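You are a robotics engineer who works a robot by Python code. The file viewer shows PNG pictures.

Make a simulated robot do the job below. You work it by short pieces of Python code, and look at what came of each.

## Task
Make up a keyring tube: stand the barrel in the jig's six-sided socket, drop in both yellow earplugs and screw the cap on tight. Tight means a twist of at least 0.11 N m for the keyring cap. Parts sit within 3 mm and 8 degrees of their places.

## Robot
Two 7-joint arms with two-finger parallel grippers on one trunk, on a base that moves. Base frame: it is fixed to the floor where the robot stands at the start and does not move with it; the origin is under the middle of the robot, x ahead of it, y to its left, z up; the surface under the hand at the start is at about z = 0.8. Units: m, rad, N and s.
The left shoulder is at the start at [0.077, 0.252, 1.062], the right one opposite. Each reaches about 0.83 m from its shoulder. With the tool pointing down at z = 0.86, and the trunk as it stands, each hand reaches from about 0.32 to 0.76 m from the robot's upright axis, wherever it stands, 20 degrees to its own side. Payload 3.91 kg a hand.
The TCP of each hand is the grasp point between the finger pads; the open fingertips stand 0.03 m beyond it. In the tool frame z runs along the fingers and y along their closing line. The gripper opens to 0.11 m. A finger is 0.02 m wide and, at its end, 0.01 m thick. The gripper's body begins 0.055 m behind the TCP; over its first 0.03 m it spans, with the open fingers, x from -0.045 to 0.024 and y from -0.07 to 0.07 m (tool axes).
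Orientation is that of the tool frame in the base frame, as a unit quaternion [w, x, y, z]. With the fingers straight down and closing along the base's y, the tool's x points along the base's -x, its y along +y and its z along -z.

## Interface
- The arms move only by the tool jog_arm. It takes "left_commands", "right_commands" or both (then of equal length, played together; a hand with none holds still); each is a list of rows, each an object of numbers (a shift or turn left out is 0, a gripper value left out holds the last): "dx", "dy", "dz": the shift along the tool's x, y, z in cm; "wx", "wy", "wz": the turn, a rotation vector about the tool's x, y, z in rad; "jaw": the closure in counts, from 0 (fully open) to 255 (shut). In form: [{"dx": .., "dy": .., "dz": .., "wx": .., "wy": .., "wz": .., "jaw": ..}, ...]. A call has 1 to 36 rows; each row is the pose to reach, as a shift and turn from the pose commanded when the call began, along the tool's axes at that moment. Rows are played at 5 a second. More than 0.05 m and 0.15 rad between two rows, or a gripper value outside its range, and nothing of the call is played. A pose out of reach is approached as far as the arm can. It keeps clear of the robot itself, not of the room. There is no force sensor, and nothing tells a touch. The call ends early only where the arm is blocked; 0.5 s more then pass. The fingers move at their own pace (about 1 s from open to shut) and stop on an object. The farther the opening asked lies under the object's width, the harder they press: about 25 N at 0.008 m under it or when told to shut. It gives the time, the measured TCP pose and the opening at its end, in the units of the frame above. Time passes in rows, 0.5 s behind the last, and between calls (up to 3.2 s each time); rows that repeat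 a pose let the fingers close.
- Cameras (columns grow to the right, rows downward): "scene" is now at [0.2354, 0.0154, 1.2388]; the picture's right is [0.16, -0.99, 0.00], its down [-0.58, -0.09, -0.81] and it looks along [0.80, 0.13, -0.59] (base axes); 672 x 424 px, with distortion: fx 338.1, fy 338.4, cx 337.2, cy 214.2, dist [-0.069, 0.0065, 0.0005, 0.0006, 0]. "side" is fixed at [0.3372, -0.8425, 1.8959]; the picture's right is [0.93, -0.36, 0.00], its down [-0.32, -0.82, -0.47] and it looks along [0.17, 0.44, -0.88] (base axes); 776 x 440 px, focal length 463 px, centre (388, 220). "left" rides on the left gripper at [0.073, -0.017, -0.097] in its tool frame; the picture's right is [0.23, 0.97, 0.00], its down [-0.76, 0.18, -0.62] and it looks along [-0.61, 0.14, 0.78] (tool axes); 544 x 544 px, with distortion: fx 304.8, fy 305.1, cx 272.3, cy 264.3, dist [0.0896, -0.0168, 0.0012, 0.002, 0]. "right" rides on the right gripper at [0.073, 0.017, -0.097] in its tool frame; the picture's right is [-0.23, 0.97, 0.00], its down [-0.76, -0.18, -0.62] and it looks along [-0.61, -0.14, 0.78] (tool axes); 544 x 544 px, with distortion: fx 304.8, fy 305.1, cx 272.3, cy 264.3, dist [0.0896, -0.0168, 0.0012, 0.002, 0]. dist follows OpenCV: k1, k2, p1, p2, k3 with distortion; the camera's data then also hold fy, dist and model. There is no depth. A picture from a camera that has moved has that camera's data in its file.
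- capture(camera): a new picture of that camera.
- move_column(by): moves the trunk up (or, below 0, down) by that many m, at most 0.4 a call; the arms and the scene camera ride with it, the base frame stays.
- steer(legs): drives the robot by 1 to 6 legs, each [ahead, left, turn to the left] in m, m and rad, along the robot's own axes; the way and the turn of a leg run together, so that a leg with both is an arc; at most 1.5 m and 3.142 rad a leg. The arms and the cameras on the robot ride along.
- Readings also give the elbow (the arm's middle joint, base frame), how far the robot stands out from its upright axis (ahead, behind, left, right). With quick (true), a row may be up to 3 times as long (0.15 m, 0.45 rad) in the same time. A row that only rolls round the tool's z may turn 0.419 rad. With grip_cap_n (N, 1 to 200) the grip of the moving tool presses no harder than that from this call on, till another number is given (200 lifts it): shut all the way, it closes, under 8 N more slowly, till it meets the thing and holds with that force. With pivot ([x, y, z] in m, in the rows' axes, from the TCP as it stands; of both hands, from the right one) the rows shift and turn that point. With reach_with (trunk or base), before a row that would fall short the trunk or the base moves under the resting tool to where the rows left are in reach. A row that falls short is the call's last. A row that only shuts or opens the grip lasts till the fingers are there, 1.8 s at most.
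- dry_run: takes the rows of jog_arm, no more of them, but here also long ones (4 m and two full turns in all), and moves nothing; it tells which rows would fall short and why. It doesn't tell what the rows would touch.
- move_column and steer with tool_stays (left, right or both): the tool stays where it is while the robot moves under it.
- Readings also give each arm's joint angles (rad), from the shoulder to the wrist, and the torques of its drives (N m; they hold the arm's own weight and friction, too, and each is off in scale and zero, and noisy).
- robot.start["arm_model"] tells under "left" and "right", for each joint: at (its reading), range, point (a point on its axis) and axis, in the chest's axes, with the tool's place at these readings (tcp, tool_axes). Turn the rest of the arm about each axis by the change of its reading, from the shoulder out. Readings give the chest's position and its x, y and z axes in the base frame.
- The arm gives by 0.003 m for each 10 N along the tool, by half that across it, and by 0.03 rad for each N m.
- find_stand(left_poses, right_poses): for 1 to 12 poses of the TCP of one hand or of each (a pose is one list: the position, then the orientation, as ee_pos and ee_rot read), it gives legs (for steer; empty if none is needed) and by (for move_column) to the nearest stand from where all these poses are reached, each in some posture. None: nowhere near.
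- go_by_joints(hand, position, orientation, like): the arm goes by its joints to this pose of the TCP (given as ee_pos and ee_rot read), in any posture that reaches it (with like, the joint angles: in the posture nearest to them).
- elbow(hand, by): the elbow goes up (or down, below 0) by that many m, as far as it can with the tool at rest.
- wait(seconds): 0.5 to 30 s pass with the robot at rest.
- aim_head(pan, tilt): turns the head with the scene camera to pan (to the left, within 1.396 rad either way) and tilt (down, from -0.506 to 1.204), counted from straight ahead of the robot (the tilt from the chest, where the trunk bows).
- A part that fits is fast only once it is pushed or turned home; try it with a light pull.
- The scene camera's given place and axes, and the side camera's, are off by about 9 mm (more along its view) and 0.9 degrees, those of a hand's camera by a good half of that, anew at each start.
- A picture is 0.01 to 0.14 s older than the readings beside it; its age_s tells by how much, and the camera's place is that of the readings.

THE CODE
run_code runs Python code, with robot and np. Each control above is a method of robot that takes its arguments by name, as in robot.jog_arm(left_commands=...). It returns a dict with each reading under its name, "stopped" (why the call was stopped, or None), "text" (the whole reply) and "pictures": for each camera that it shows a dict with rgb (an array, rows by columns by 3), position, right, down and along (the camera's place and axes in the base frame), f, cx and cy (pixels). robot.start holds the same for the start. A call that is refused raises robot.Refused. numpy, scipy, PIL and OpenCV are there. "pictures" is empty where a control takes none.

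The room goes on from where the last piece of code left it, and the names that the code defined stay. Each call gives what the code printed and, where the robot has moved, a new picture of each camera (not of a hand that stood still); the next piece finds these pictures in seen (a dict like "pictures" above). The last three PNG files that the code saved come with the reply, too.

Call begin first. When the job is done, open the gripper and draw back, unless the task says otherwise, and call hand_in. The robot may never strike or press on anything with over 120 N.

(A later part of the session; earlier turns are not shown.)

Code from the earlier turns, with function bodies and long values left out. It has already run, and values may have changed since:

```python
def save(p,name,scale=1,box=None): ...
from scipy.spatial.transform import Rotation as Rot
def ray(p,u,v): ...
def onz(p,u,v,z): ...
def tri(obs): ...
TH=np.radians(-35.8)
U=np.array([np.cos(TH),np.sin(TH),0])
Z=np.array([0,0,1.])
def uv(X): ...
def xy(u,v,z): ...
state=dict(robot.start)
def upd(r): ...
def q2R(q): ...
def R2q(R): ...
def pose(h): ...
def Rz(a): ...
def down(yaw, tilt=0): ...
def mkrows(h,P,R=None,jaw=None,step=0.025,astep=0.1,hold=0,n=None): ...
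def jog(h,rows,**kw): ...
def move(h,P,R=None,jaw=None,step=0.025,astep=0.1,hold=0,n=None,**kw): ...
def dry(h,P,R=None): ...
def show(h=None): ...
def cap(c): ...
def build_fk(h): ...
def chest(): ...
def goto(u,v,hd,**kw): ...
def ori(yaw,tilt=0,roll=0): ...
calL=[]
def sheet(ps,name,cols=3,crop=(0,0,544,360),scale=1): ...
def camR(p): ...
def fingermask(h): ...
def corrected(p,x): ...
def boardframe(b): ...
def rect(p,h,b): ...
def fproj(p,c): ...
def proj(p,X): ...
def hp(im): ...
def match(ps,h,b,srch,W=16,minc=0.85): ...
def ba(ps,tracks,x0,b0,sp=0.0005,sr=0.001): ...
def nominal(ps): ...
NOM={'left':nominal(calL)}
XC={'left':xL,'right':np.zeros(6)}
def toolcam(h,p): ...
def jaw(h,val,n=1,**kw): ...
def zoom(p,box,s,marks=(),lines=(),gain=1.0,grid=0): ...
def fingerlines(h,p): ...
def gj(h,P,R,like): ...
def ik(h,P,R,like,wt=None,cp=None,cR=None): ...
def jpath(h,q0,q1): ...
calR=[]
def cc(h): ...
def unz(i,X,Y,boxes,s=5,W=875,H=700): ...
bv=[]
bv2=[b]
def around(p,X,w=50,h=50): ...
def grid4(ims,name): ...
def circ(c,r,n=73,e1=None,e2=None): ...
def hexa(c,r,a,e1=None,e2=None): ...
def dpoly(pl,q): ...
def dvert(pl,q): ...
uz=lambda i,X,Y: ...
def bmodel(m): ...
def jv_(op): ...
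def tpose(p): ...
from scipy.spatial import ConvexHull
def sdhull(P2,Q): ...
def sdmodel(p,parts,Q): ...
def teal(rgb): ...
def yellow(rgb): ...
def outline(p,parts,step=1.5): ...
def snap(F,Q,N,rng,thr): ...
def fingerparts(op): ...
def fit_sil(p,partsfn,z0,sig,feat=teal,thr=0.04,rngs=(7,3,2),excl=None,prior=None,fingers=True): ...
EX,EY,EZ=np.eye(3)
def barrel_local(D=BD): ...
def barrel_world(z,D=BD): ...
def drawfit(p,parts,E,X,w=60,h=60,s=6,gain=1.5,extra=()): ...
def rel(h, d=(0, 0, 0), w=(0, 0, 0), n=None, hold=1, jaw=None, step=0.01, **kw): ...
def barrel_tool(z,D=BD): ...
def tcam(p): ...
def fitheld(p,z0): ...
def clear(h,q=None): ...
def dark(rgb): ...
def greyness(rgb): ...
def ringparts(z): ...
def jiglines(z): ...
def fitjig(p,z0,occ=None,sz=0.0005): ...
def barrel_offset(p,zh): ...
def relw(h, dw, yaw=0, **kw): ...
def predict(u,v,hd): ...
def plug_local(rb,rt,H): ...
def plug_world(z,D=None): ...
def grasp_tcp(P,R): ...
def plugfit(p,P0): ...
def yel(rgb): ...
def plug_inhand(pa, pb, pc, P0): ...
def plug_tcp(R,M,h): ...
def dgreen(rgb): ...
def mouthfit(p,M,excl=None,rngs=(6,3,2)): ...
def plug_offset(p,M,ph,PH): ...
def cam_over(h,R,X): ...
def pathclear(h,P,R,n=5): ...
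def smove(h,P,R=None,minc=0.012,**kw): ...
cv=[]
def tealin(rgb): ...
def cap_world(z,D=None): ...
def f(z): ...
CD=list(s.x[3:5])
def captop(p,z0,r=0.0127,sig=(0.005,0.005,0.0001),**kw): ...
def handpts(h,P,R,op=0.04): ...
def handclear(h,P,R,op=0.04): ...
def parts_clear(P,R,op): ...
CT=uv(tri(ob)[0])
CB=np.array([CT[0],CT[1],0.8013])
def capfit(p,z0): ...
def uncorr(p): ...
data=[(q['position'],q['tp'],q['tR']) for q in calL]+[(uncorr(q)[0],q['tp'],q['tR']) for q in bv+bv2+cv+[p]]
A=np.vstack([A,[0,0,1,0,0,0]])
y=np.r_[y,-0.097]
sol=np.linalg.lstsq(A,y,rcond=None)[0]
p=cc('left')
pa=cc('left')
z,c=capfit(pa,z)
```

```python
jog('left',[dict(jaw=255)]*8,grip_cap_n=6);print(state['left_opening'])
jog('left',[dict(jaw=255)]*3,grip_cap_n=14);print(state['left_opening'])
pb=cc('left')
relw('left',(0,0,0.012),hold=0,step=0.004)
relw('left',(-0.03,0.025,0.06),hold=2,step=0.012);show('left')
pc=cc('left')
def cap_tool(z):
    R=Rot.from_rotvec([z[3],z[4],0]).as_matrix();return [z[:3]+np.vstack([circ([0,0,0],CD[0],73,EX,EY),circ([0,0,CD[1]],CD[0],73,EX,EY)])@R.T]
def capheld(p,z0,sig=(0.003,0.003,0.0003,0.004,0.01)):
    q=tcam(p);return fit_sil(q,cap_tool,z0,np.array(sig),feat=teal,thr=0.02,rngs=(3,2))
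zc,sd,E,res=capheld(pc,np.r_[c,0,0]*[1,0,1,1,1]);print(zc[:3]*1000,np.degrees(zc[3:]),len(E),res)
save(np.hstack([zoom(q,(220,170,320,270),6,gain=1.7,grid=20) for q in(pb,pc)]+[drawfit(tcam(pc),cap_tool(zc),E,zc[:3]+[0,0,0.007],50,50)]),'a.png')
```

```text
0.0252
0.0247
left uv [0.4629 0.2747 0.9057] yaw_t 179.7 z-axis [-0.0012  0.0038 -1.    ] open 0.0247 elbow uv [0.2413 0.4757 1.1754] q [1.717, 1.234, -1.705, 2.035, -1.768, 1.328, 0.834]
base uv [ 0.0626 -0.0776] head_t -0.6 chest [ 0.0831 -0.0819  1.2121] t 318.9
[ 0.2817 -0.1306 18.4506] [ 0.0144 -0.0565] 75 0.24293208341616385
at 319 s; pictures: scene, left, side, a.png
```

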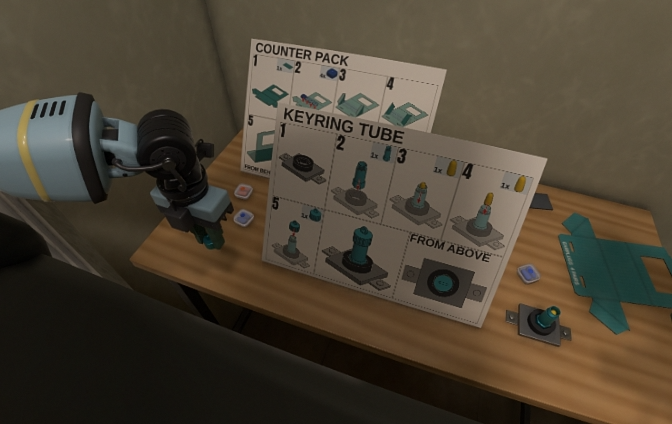

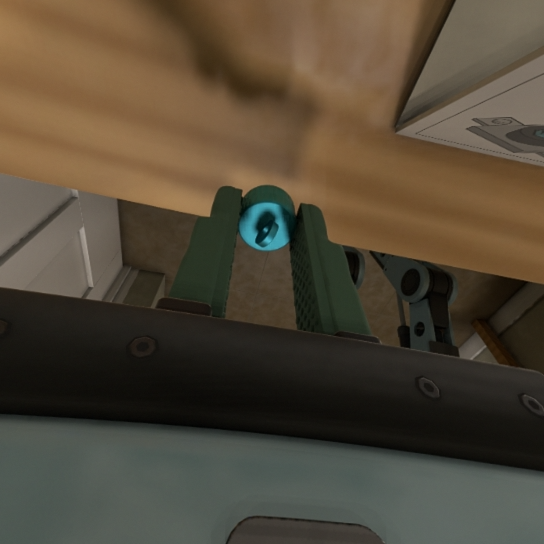

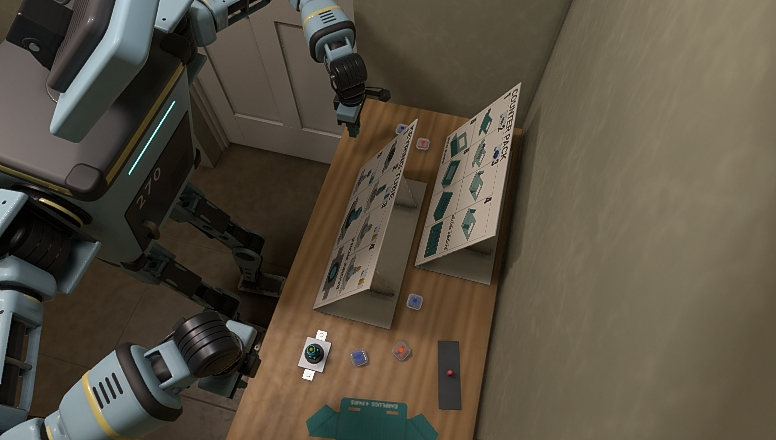

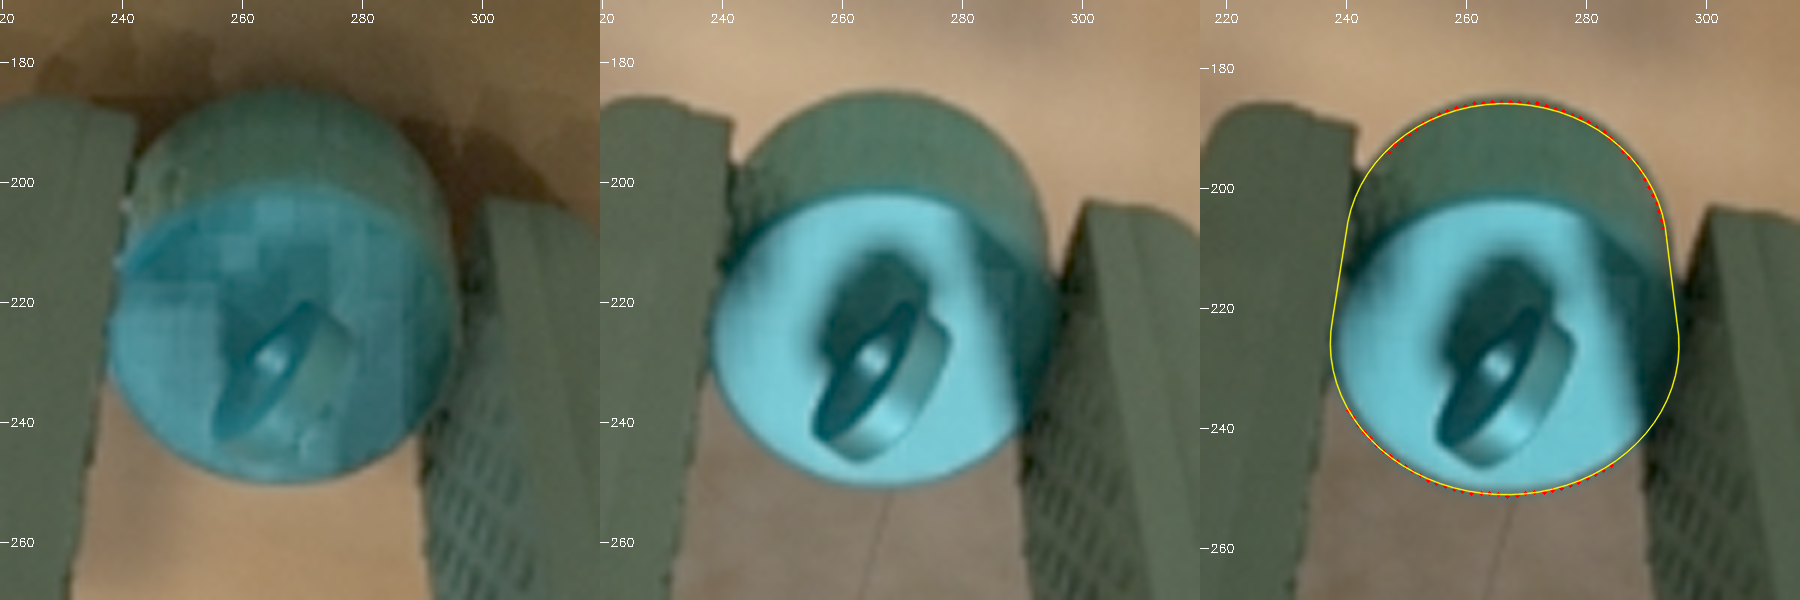

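```python
print(smove('left',xy(0.43,0.27,1.0),ori(175)))
print(smove('left',xy(0.42,0.16,1.0),ori(175)))
print(smove('right',xy(0.50,-0.40,1.04),ori(0),jaw=0))
predict(0.09,-0.25,-5)
goto(0.09,-0.25,-5);show();print(clear('left'))
upd(robot.aim_head(pan=-0.1,tilt=0.9));
```

```text
True
True
True
left_ee_pos [ 0.4661 -0.0439  0.9991]
left_elbow [0.3684 0.2507 1.1984]
right_ee_pos [ 0.5019 -0.6051  1.0393]
right_elbow [ 0.2646 -0.8063  1.2276]
left uv [ 0.4666 -0.0476  0.9998] yaw_t 170.5 z-axis [-0.0006 -0.0063 -1.    ] open 0.0247 elbow uv [0.3684 0.2456 1.1984] q [1.902, 1.044, -1.623, 2.299, -1.602, 1.529, 1.176]
right uv [ 0.5031 -0.609   1.0399] yaw_t -4.3 z-axis [ 0.0019  0.0005 -1.    ] open 0.1099 elbow uv [ 0.2661 -0.8071  1.2287] q [2.053, 1.087, -1.676, 1.963, -1.496, 1.569, -2.276]
base uv [ 0.0869 -0.2557] head_t -5.1 chest [ 0.112  -0.258   1.2099] t 325.3
{'fore': np.float64(0.145), 'hand': np.float64(0.062), 'cam': np.float64(0.073)}
at 327 s; pictures: scene, right, left, side
```

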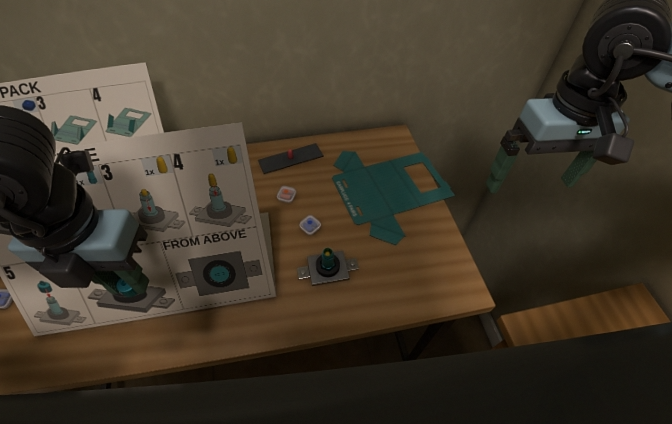

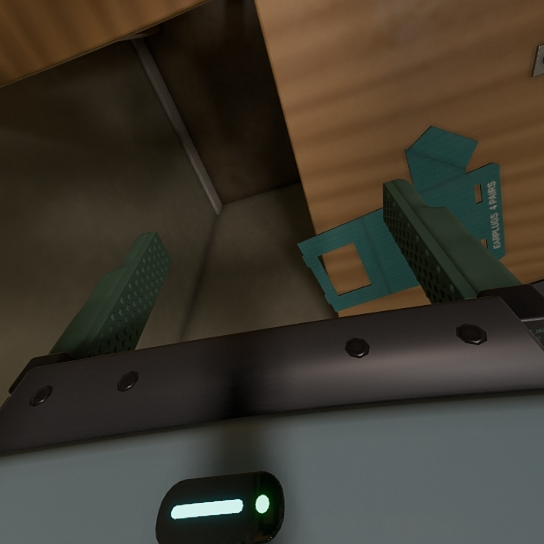

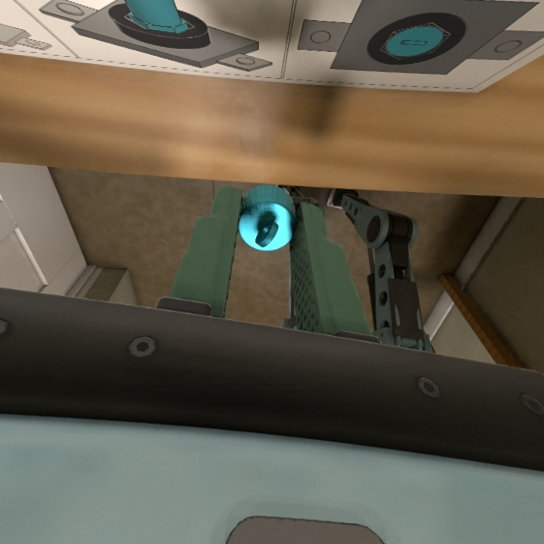

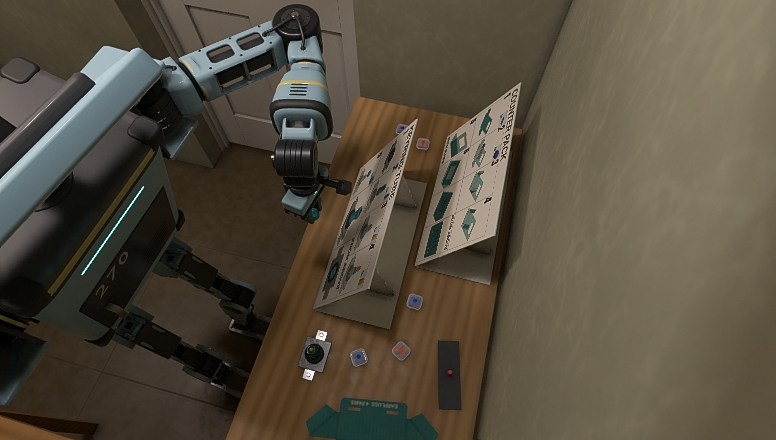

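```python
def aimR(zdir,roll):
    z=xy(*zdir);z/=np.linalg.norm(z);x=-Z+z*z[2];x/=np.linalg.norm(x);R=np.stack([x,np.cross(z,x),z],1);return R@Rz(np.radians(roll))
PO=xy(0.48,-0.47,0.925);tgt=xy(0.535,-0.316,0.86)
for roll in range(-30,200,30):
    R=aimR((0.35,0.85,-0.42),roll);q=np.array(state['right_joint angles']);p0,R0_=pose('right');w=Rot.from_matrix(R0_.T@R).as_rotvec()
    for s_ in np.linspace(0,1,7)[1:]: q,err,el=ik('right',p0+s_*(PO-p0),R0_@Rot.from_rotvec(w*s_).as_matrix(),q)
    tq=toolcam('right',calR[0]);print(roll,q.round(2),round(err,4),el,'cam',uv(PO+R@NOM['right'][0]),'px',proj(tq,R.T@(tgt-PO))[0].round(),'minz',handpts('right',PO,R,0.11)[:,2].min().round(3))
```

```text
-30 [ 1.98  1.1  -2.36  2.05 -2.69 -0.28 -3.  ] 0.0 [ 0.2545 -0.8114  1.1958] cam [ 0.4548 -0.589   0.9005] px [276. 151.] minz 0.87
0 [ 1.92  1.13 -2.27  2.05 -2.85 -0.27 -2.34] 0.0 [ 0.2473 -0.8143  1.1867] cam [ 0.4186 -0.5747  0.8992] px [281. 146.] minz 0.869
30 [ 2.13  1.01 -2.57  2.05 -2.32 -0.35 -2.28] 0.0001 [ 0.2761 -0.7995  1.2217] cam [ 0.3896 -0.5546  0.9158] px [283. 139.] minz 0.873
60 [ 0.38  0.77 -0.26  2.06 -1.54  0.97 -3.  ] 0.0029 [ 0.1295 -0.7396  0.961 ] cam [ 0.3757 -0.534   0.9459] px [282. 132.] minz 0.855
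90 [ 1.21  1.21 -1.42  2.05 -0.82  0.36 -2.91] 0.0001 [ 0.1977 -0.8202  1.1144] cam [ 0.3806 -0.5185  0.9814] px [278. 126.] minz 0.853
120 [ 1.26  1.21 -1.48  2.05 -0.78  0.34 -2.43] 0.0 [ 0.2007 -0.8207  1.1192] cam [ 0.403  -0.5122  1.0127] px [271. 123.] minz 0.855
150 [ 1.32  1.21 -1.55  2.05 -0.72  0.33 -1.96] 0.0 [ 0.2042 -0.8211  1.1247] cam [ 0.4368 -0.5169  1.0315] px [264. 125.] minz 0.873
180 [ 1.39  1.21 -1.64  2.05 -0.64  0.31 -1.5 ] 0.0 [ 0.2083 -0.8214  1.1312] cam [ 0.4731 -0.5312  1.0328] px [259. 130.] minz 0.902
at 327 s; pictures: none, as the robot has not moved
```

```python
for PO in(xy(0.47,-0.46,0.89),xy(0.45,-0.44,0.89)):
  for y,t,ro in((30,45,0),(45,45,0),(55,45,0),(30,40,15),(20,40,25),(45,55,0)):
    R=ori(y,t,ro);q=np.array(state['right_joint angles']);p0,R0_=pose('right');w=Rot.from_matrix(R0_.T@R).as_rotvec()
    for s_ in np.linspace(0,1,7)[1:]: q,err,el=ik('right',p0+s_*(PO-p0),R0_@Rot.from_rotvec(w*s_).as_matrix(),q)
    print(y,t,ro,q.round(2),round(err,4),el,'cam',uv(PO+R@NOM['right'][0]),'px',proj(tq,R.T@(tgt-PO))[0].round(),'minz',handpts('right',PO,R,0.11)[:,2].min().round(3))
```

```text
30 45 0 [ 1.38  1.08 -1.69  2.35 -2.86  0.85 -2.06] 0.0001 [ 0.2417 -0.8022  1.1086] cam [ 0.3562 -0.5062  0.9078] px [401. 221.] minz 0.86
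45 45 0 [ 1.5   1.13 -1.78  2.28 -2.6   0.58 -2.43] 0.0 [ 0.238  -0.8102  1.131 ] cam [ 0.372  -0.5341  0.9078] px [353. 235.] minz 0.86
55 45 0 [ 1.57  1.13 -1.83  2.21 -2.27  0.45 -2.83] 0.0 [ 0.2405 -0.8115  1.1416] cam [ 0.3864 -0.55    0.9078] px [323. 242.] minz 0.86
30 40 15 [ 1.54  1.12 -1.78  2.23 -2.3   0.55 -2.47] 0.0 [ 0.2426 -0.8096  1.1369] cam [ 0.3704 -0.5281  0.9191] px [359. 230.] minz 0.847
20 40 25 [ 1.51  1.14 -1.77  2.21 -2.22  0.44 -2.45] 0.0 [ 0.2345 -0.8126  1.1349] cam [ 0.3678 -0.5252  0.9167] px [358. 212.] minz 0.84
45 55 0 [ 1.25  1.17 -1.59  2.26 -2.86  0.41 -2.32] 0.0001 [ 0.2072 -0.8153  1.1076] cam [ 0.3711 -0.5349  0.8864] px [348. 206.] minz 0.857
30 45 0 [ 1.02  1.03 -1.34  2.41 -2.86  0.98 -2.22] 0.0003 [ 0.2157 -0.7907  1.0557] cam [ 0.3362 -0.4862  0.9078] px [365. 230.] minz 0.86
45 45 0 [ 1.47  1.1  -1.79  2.34 -2.72  0.65 -2.32] 0.0 [ 0.2435 -0.8056  1.1224] cam [ 0.352  -0.5141  0.9078] px [321. 241.] minz 0.86
55 45 0 [ 1.53  1.11 -1.82  2.29 -2.44  0.51 -2.67] 0.0 [ 0.2432 -0.8083  1.1327] cam [ 0.3664 -0.53    0.9078] px [293. 247.] minz 0.86
30 40 15 [ 1.5   1.1  -1.77  2.3  -2.45  0.61 -2.33] 0.0 [ 0.2464 -0.8058  1.1283] cam [ 0.3504 -0.5081  0.9191] px [329. 243.] minz 0.847
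20 40 25 [ 1.46  1.12 -1.75  2.28 -2.4   0.5  -2.29] 0.0 [ 0.2361 -0.8096  1.1253] cam [ 0.3478 -0.5052  0.9167] px [329. 229.] minz 0.84
45 55 0 [ 1.02  1.14 -1.38  2.32 -2.86  0.52 -2.4 ] 0.0001 [ 0.1929 -0.8093  1.0793] cam [ 0.3511 -0.5149  0.8864] px [316. 212.] minz 0.857
at 327 s; pictures: none, as the robot has not moved
```

```python
print(smove('right',xy(0.47,-0.52,0.96),ori(35,30)));show('right')
print(smove('right',xy(0.465,-0.46,0.895),ori(52,45),hold=2));show('right')
o0=cc('right')
print(smove('left',xy(0.45,-0.20,1.0),ori(175)))
print(smove('left',xy(0.47,-0.31,1.0),ori(175)));print(clear('left'),handclear('left',*pose('left')))
upd(robot.elbow(hand='left',by=0.03))
MT=np.array([0.5345,-0.3163,0.8616])
BIAS=0.0015*U
print(smove('left',xy(*MT)+BIAS+(0.033+0.035)*Z,ori(175),hold=2,minc=0.005));show('left');print(clear('left'),handclear('left',*pose('left')))
p=cc('left');o1=cc('right')
save(np.hstack([zoom(o0,around(o0,xy(*MT),50,55),7,gain=1.8,grid=20),zoom(p,around(p,xy(*MT),70,77),5,gain=1.8,grid=20)]),'a.png')
```

```text
True
right uv [ 0.471  -0.5218  0.9597] yaw_t 34.8 z-axis [ 0.4079  0.2867 -0.8668] open 0.1099 elbow uv [ 0.2224 -0.8261  1.1819] q [1.775, 1.23, -1.728, 2.356, -2.072, 0.948, -2.58]
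base uv [ 0.0869 -0.2558] head_t -5.1 chest [ 0.1119 -0.2579  1.2099] t 328.8
True
right uv [ 0.4652 -0.4591  0.8961] yaw_t 51.8 z-axis [ 0.4351  0.5533 -0.7103] open 0.1099 elbow uv [ 0.2418 -0.8157  1.1402] q [1.562, 1.141, -1.817, 2.264, -2.396, 0.508, -2.676]
base uv [ 0.0869 -0.2558] head_t -5.1 chest [ 0.1129 -0.258   1.2089] t 330.2
True
True
{'fore': np.float64(0.132), 'hand': np.float64(0.083), 'cam': np.float64(0.097)} 0.098
True
left uv [ 0.5348 -0.3148  0.9284] yaw_t 175.5 z-axis [ 0.0025 -0.0014 -1.    ] open 0.0247 elbow uv [ 0.4844 -0.0173  1.1832] q [1.861, 0.154, -1.768, 1.567, -1.614, 1.365, 1.428]
base uv [ 0.0869 -0.2558] head_t -5.1 chest [ 0.1121 -0.2598  1.2096] t 335.8
{'fore': np.float64(0.071), 'hand': np.float64(0.022), 'cam': np.float64(0.052)} 0.036
at 336 s; pictures: scene, right, left, side, a.png
```

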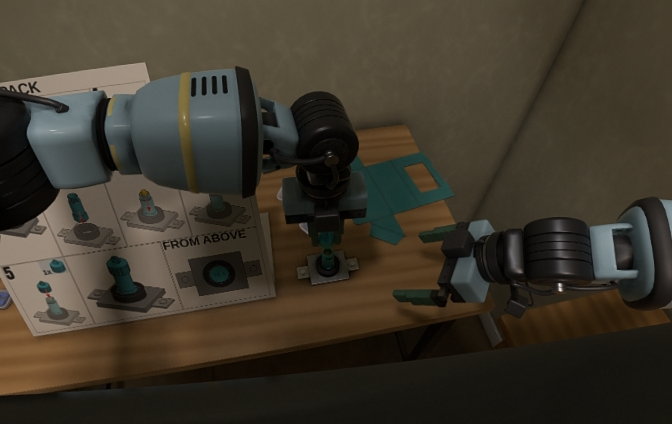

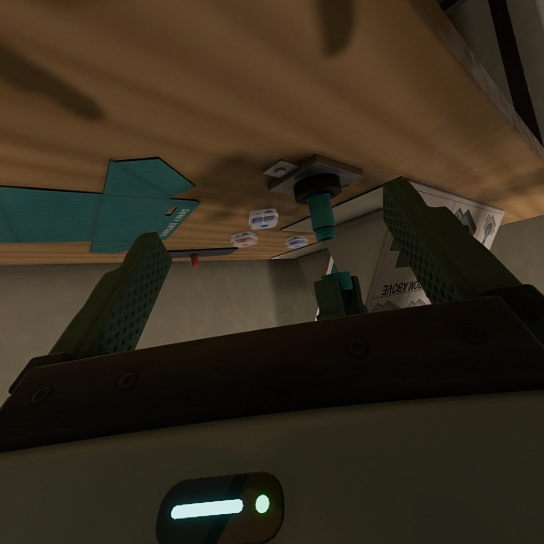

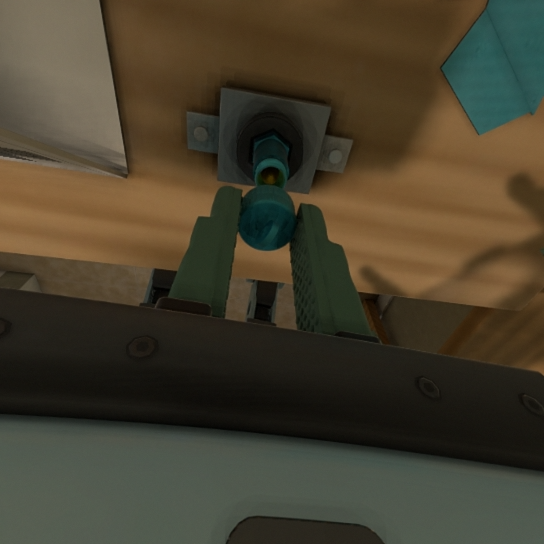

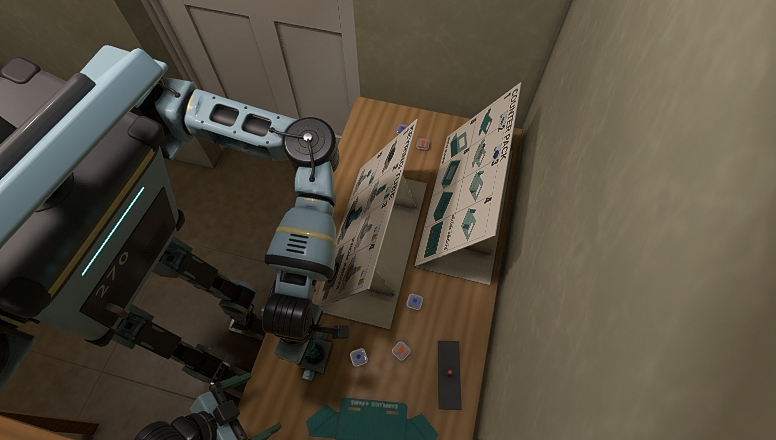

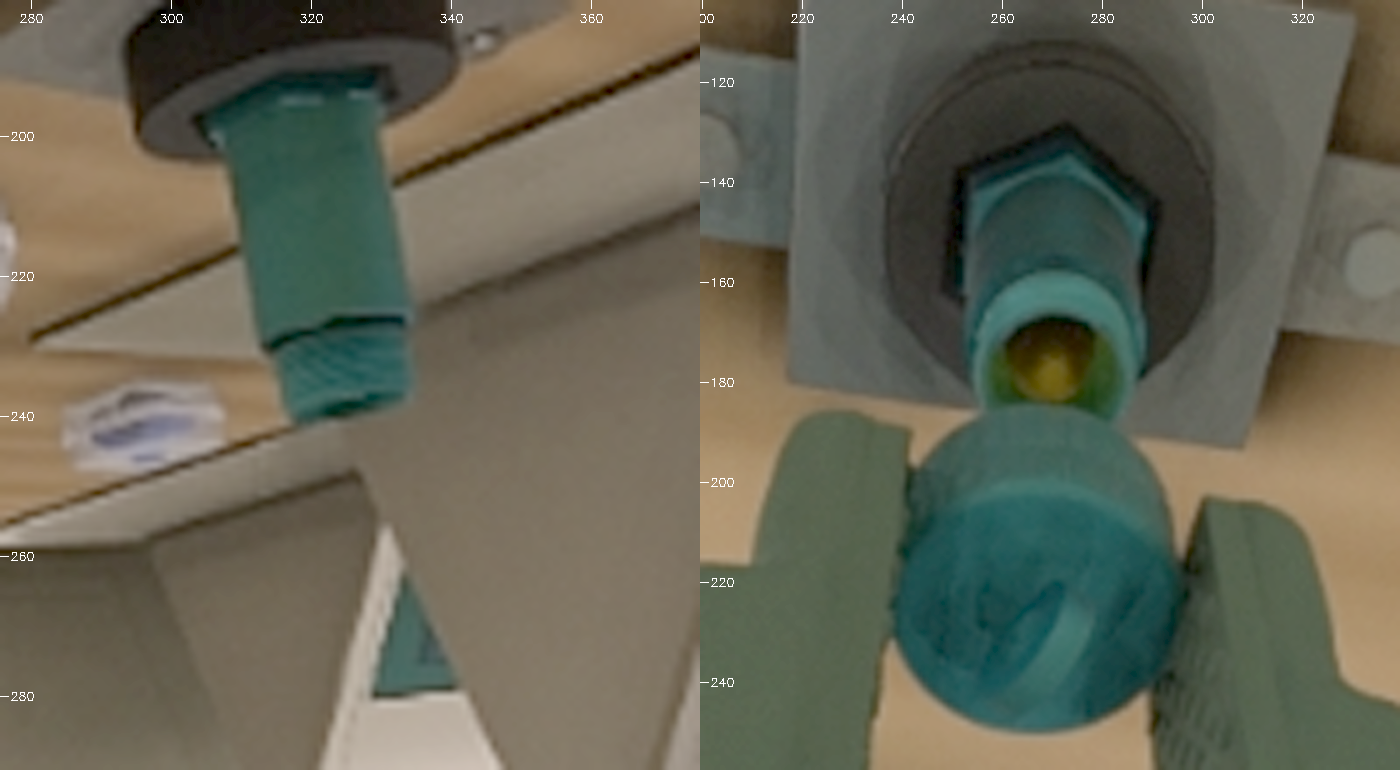

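```python
P,R=pose('left');print([(y,handclear('left',P,ori(y),0.025)) for y in range(-55,190,30)])
print([(y,handclear('left',P-0.045*Z,ori(y),0.04)) for y in range(-55,190,30)])
def yaw_of(R): return np.degrees((np.arctan2(-R[1,0],-R[0,0])-TH+np.pi/2)%(2*np.pi)-np.pi/2)
JL=np.array([0.5345,-0.3163,0.809,0])
def look(p,zc,mouth=True,show_=False):
    tq=tcam(p);occ=lambda Q:np.minimum(sdmodel(tq,cap_tool(zc),Q),sdmodel(p,barrel_world(np.r_[JL[:3],0,0,0]),Q)-1)
    zj,E=fitjig(p,JL,occ=occ,sz=0.0005);tp,tR=tpose(p);cb=tp+tR@(zc[:3]+[0,0,CD[1]])
    out=dict(jig=zj,dj=uv(xy(*zj[:3])-cb),n=len(E),cb=uv(cb),tz=uv(tR[:,2]),yaw=yaw_of(tR));ls=[proj(p,l) for l in jiglines(zj).values()]
    if mouth:
        z,sd,E2,res=mouthfit(p,np.r_[zj[:2],zj[2]+0.0526],excl=lambda Q:sdmodel(tq,cap_tool(zc),Q)>2,rngs=(3,2,2));out['dm']=uv(xy(*z)-cb);out['m']=z;E=np.vstack([E,E2]);ls.append(proj(p,circ(xy(*z),0.0076)))
    out['im']=zoom(p,(185,70,355,260),3.5,gain=1.6,marks=E,lines=ls)
    return out
rolltest=[]
def rec(tag):
    p=cc('left');o=look(p,zc);o['tq']=state['left_joint torques'];o['q7']=state['left_joint angles'][6];o['p']=p;rolltest.append(o)
    print(tag,round(o['yaw'],1),'q7',o['q7'],'t7',o['tq'][6],'jig',o['jig'][:3],'dj',(o['dj']*1000).round(1),'dm',(o['dm']*1000).round(1),'tz',o['tz'][:2])
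rec('start')
for k in range(7):
    rel('left',w=(0,0,np.radians(30)),n=4,hold=1);rec('cw')
for k in range(3):
    rel('left',w=(0,0,-np.radians(70)),n=6,hold=1);rec('ccw')
ims=[o['im'] for o in rolltest[:8]];save(np.vstack([np.hstack(ims[:4]),np.hstack(ims[4:8])]),'a.png',0.75)
```

```text
[(-55, 0.034), (-25, 0.037), (5, 0.026), (35, 0.053), (65, 0.057), (95, 0.033), (125, 0.029), (155, 0.037), (185, 0.041)]
[(-55, 0.032), (-25, 0.026), (5, 0.016), (35, 0.034), (65, 0.046), (95, 0.027), (125, 0.014), (155, 0.026), (185, 0.024)]
start 175.4 q7 1.428 t7 0.35 jig [ 0.5359 -0.3158  0.8092] dj [  1.9  -1.3 -86.2] dm [  1.   -1.8 -33.6] tz [ 0.0009 -0.0041]
cw 145.3 q7 0.899 t7 0.29 jig [ 0.5358 -0.316   0.8094] dj [  1.9  -2.2 -86.1] dm [  0.9  -2.6 -33.5] tz [-0.0036  0.0078]
cw 115.0 q7 0.372 t7 0.27 jig [ 0.5354 -0.3158  0.8096] dj [  1.8  -2.5 -87.3] dm [  1.   -2.5 -34.7] tz [-0.0028  0.0034]
cw 85.5 q7 -0.141 t7 0.27 jig [ 0.5363 -0.3178  0.8099] dj [  2.1  -2.3 -85.9] dm [  1.5  -2.2 -33.3] tz [0.0015 0.0043]
cw 55.4 q7 -0.67 t7 0.33 jig [ 0.5349 -0.3158  0.8099] dj [  1.5  -2.4 -85.9] dm [  1.5  -2.3 -33.3] tz [-0.0053  0.0066]
cw 25.5 q7 -1.187 t7 0.28 jig [ 0.5348 -0.3155  0.809 ] dj [  2.3  -1.4 -87.3] dm [  2.4  -1.5 -34.7] tz [-0.0002  0.0039]
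cw -4.9 q7 -1.723 t7 0.34 jig [ 0.5347 -0.3165  0.8096] dj [  1.6  -2.2 -87. ] dm [  1.6  -2.5 -34.4] tz [-0.005   0.0046]
cw -34.7 q7 -2.239 t7 0.28 jig [ 0.5352 -0.3168  0.8092] dj [  1.4  -2.7 -86.8] dm [  1.4  -3.4 -34.2] tz [-0.0009  0.0055]
ccw 35.2 q7 -1.026 t7 0.32 jig [ 0.5357 -0.3164  0.8088] dj [  2.   -2.  -86.4] dm [  2.   -2.1 -33.8] tz [-0.0067  0.0015]
ccw 105.3 q7 0.201 t7 0.32 jig [ 0.537  -0.3165  0.8104] dj [  2.6  -2.5 -86.2] dm [  1.4  -2.9 -33.6] tz [-0.0013  0.0009]
ccw 175.2 q7 1.417 t7 0.32 jig [ 0.5356 -0.3158  0.8101] dj [  1.5  -2.  -87.1] dm [  0.5  -2.8 -34.5] tz [-0.0036  0.0052]
at 350 s; pictures: scene, side, a.png
```

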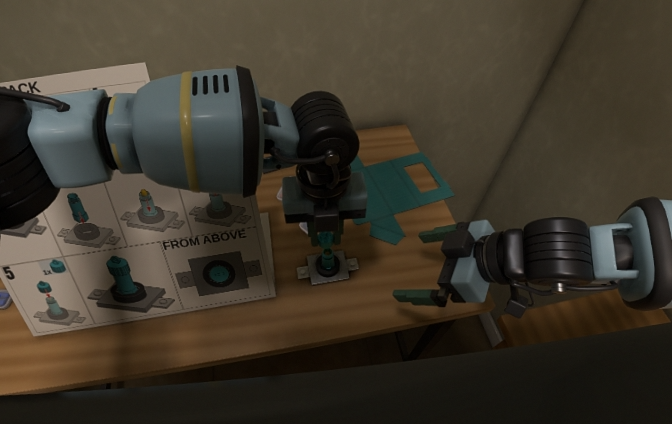

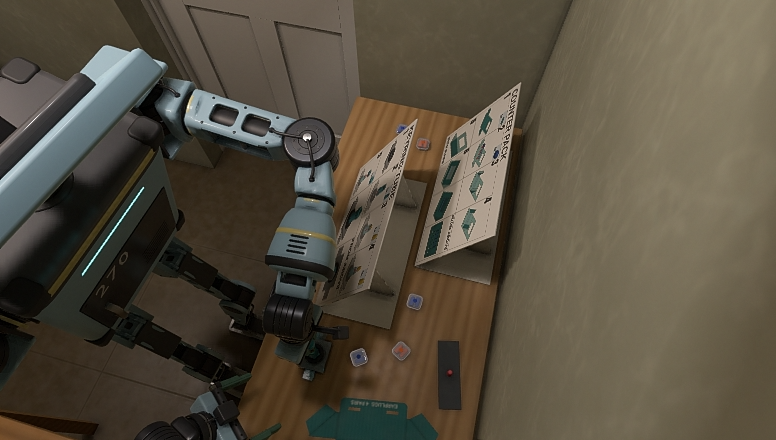

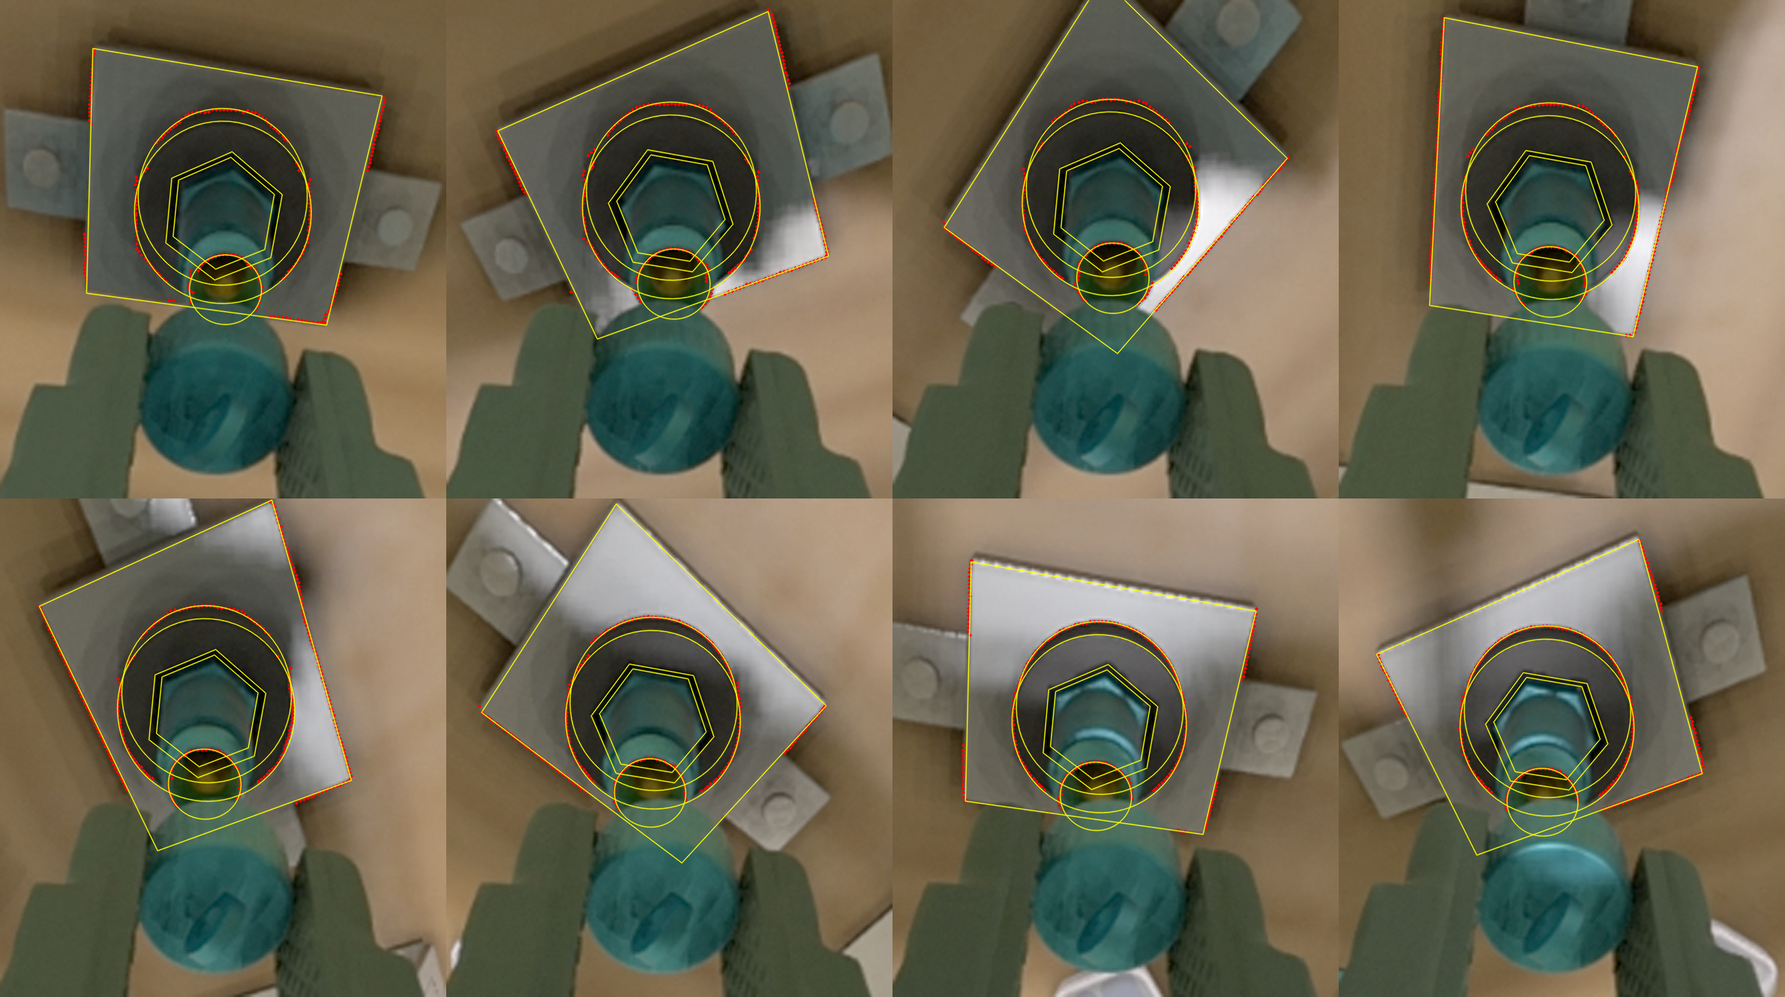

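```python
def sideview(o,s=8): 
    im=zoom(o,(290,185,360,275),s,gain=1.9);return np.ascontiguousarray(im[::-1,::-1])
def status(tag='',mouth=False):
    p=cc('left');o=look(p,zc,mouth=mouth);o['p']=p;o['tq']=np.array(state['left_joint torques']);o['r']=cc('right');o['tcp']=uv(pose('left')[0])
    print(tag,'yaw',round(o['yaw'],1),'tcp',o['tcp'],'dj',(o['dj']*1000).round(1),('dm',(o['dm']*1000).round(1)) if mouth else '','tq',o['tq'],'open',state['left_opening'])
    return o
def panel(os_,name='a.png'):
    top=np.hstack([sideview(o['r'],6) for o in os_]);bot=np.hstack([zoom(o['p'],(215,150,320,270),4,gain=1.6) for o in os_]);save(np.vstack([top,bot]),name)
relw('left',(0.0012,-0.0024,-0.014),hold=2,step=0.005)
o1=status('a',True)
relw('left',(0.6*o1['dj'][0]-0.0003,0.6*o1['dj'][1],-0.0155),hold=3,step=0.005)
o2=status('b')
panel([o1,o2]);save(np.hstack([o1['im'],o2['im']]),'b.png')
```

```text
a yaw 175.0 tcp [ 0.5361 -0.3177  0.915 ] dj [  0.3   1.  -72.4] ('dm', array([ -0.6,   0. , -19.8])) tq [12.02 -0.86  6.   -0.12 -0.05  0.2   0.32] open 0.0247
b yaw 175.0 tcp [ 0.5352 -0.3157  0.899 ] dj [  1.5  -0.6 -55.9]  tq [11.8  -1.1   6.01 -0.12 -0.05  0.2   0.28] open 0.0247
at 352 s; pictures: scene, left, side, a.png, b.png
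```

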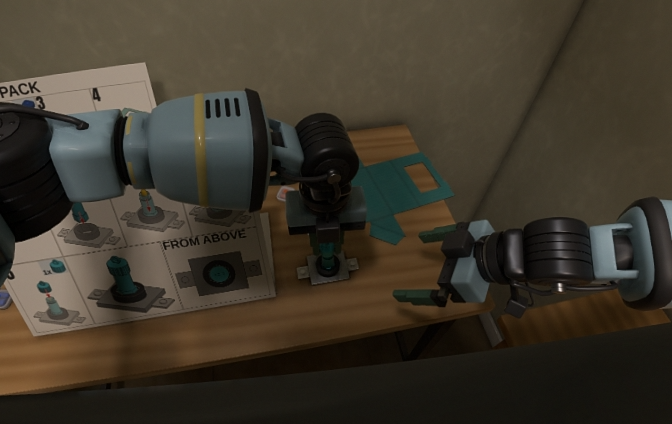

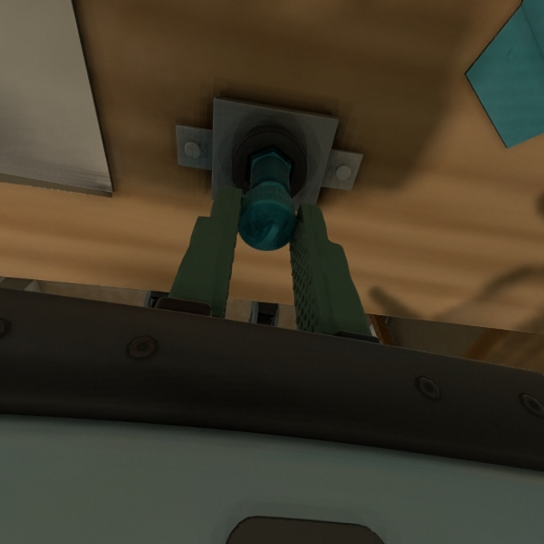

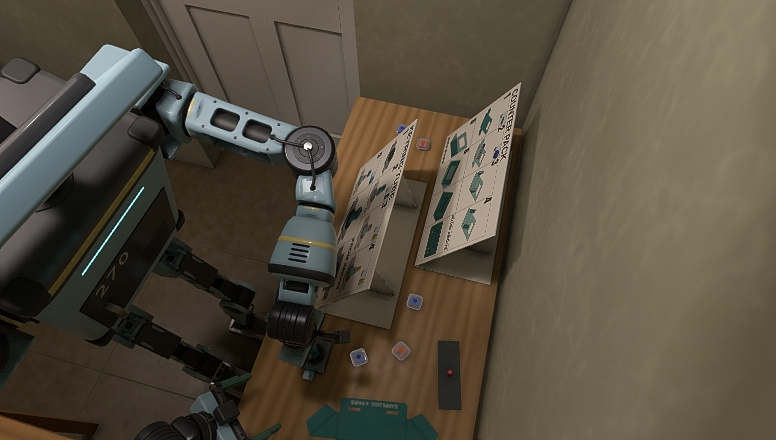

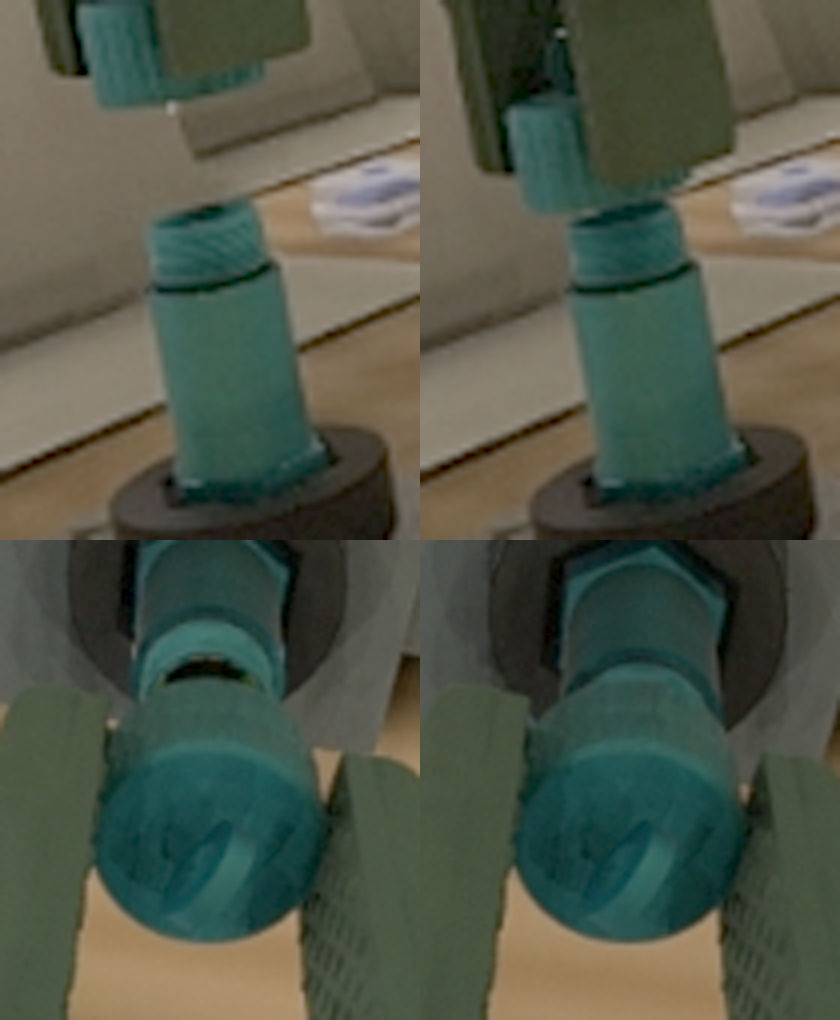

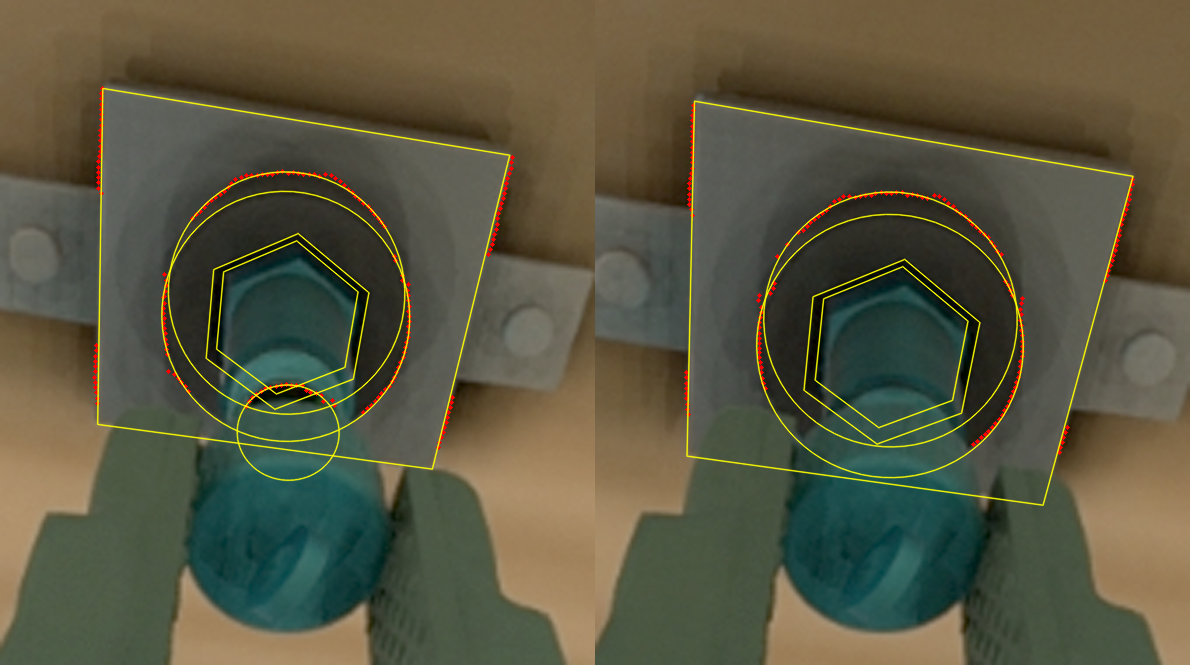

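```python
def sidefit(o,zb=0.8105,plot=None):
    r=o['r'];lp=o['p'];tp,tR=tpose(lp)
    # left fingers as occluders
    fp=[tp+P@tR.T for P in fingerparts(lp['open'])];near=sorted(fp,key=lambda P:np.linalg.norm(P.mean(0)-r['position']))[:2]
    cb=uv(tp+tR@(zc[:3]+[0,0,CD[1]]))+[0,0,0.0015]
    # keep the depth along the view fixed: only sideways and up/down shifts are fitted
    w=uv(xy(*cb)-r['position']);sd_=np.array([w[1],-w[0],0]);sd_/=np.linalg.norm(sd_)
    b0=np.array([0.5350,-0.3163,zb])
    capp=lambda z:cap_world(cb+z[0]*sd_+[0,0,z[1]])
    barp=lambda z:barrel_world(np.r_[b0+z[0]*sd_+[0,0,z[1]],0,0,0])[1:2]
    zb_,_,Eb,_=fit_sil(r,barp,[0,0],np.array([0.004,0.0003]),feat=teal,thr=0.02,rngs=(4,2,2),excl=lambda Q:(sdmodel(r,capp([0,0]),Q)>3)&(Q[:,1]>203)&(Q[:,1]<222))
    zk,_,Ek,_=fit_sil(r,capp,[zb_[0],0],np.array([0.004,0.003]),feat=teal,thr=0.02,rngs=(4,2,2),excl=lambda Q:(sdmodel(r,near,Q)>1.0)&(sdmodel(r,barrel_world(np.r_[b0+zb_[0]*sd_,0,0,0]),Q)>1.5))
    off=(b0+zb_[0]*sd_-cb-zk[0]*sd_)@sd_
    print('side: dir',sd_[:2],'barrel-cap (mm)',round(off*1000,2),'left cam says',round(o['dj']@sd_*1000,2),'cap bottom z',round(cb[2]+zk[1],4),len(Eb),len(Ek))
    ls=[]
    for P in capp(zk)+barrel_world(np.r_[b0+zb_[0]*sd_,0,0,0]):
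        A=proj(r,P);Hh=A[ConvexHull(A).vertices];ls.append(np.vstack([Hh,Hh[:1]]))
    return np.ascontiguousarray(zoom(r,(290,185,360,285),9,gain=1.9,marks=np.vstack([Eb,Ek]),lines=ls)[::-1,::-1])
save(np.hstack([sidefit(o1),sidefit(o2)]),'a.png')
```

```text
side: dir [ 0.8099 -0.5866] barrel-cap (mm) 0.54 left cam says -0.37 cap bottom z 0.8842 26 25
side: dir [ 0.8146 -0.58  ] barrel-cap (mm) 2.65 left cam says 1.53 cap bottom z 0.8687 26 22
at 352 s; pictures: a.png
```

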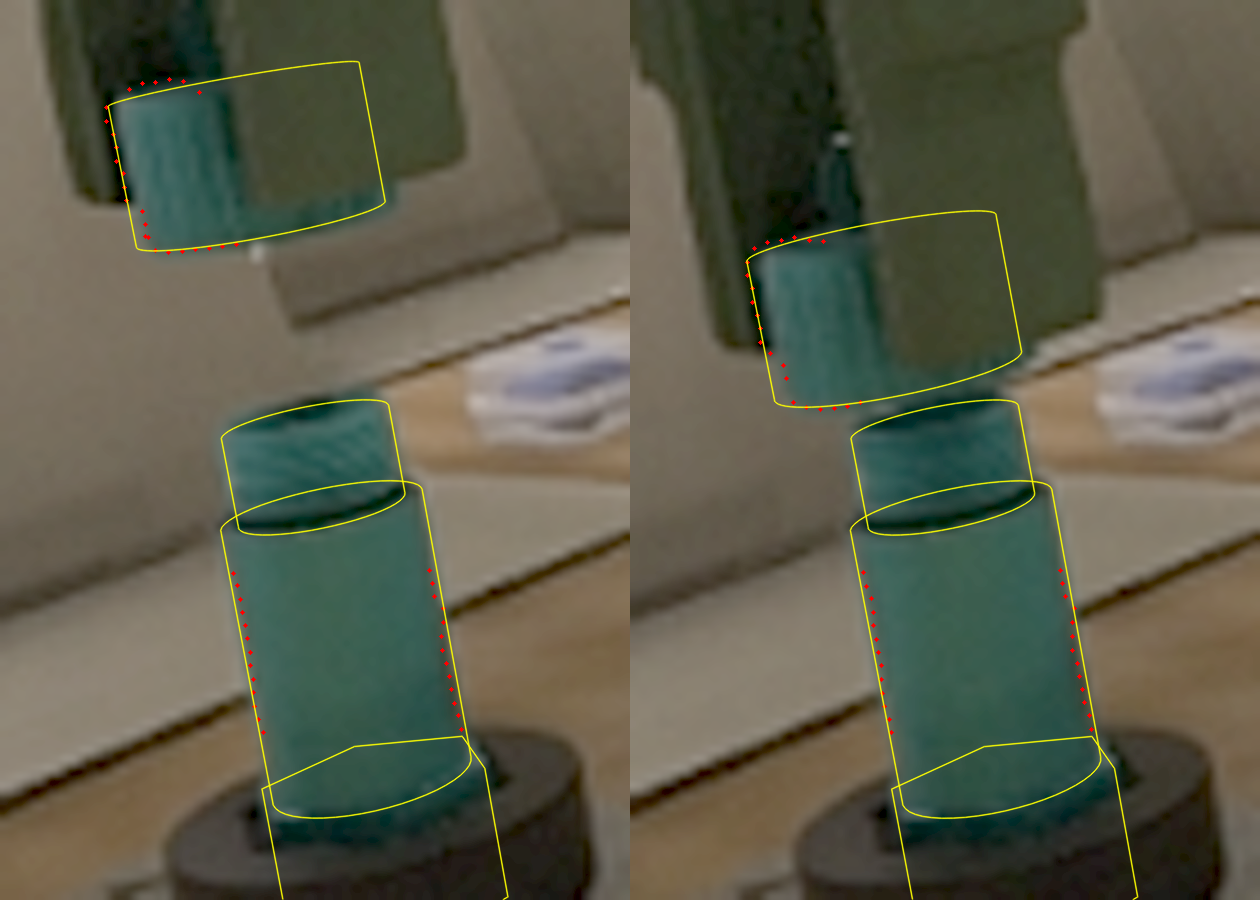

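```python
relw('left',(0.0011,-0.0006,-0.001),hold=3)
o1=status('a')
e=o1['dj'][:2]-[0.0002,0.0002]
if np.linalg.norm(e)>0.0007:
    relw('left',(0.6*e[0],0.6*e[1],-0.0005),hold=3)
o2=status('b')
panel([o1,o2]);save(np.hstack([sidefit(o1),sidefit(o2)]),'b.png')
```

```text
a yaw 174.9 tcp [ 0.5384 -0.3163  0.8986] dj [ -0.3   0.6 -55.4]  tq [11.81 -1.12  6.   -0.04 -0.07  0.18  0.29] open 0.0247
b yaw 174.9 tcp [ 0.5384 -0.3163  0.8986] dj [ -0.4   0.5 -55.7]  tq [11.81 -1.12  6.   -0.04 -0.07  0.18  0.29] open 0.0247
side: dir [ 0.8119 -0.5838] barrel-cap (mm) 0.45 left cam says -0.57 cap bottom z 0.868 26 23
side: dir [ 0.8119 -0.5838] barrel-cap (mm) 0.47 left cam says -0.58 cap bottom z 0.8678 26 23
at 353 s; pictures: scene, side, a.png, b.png
```

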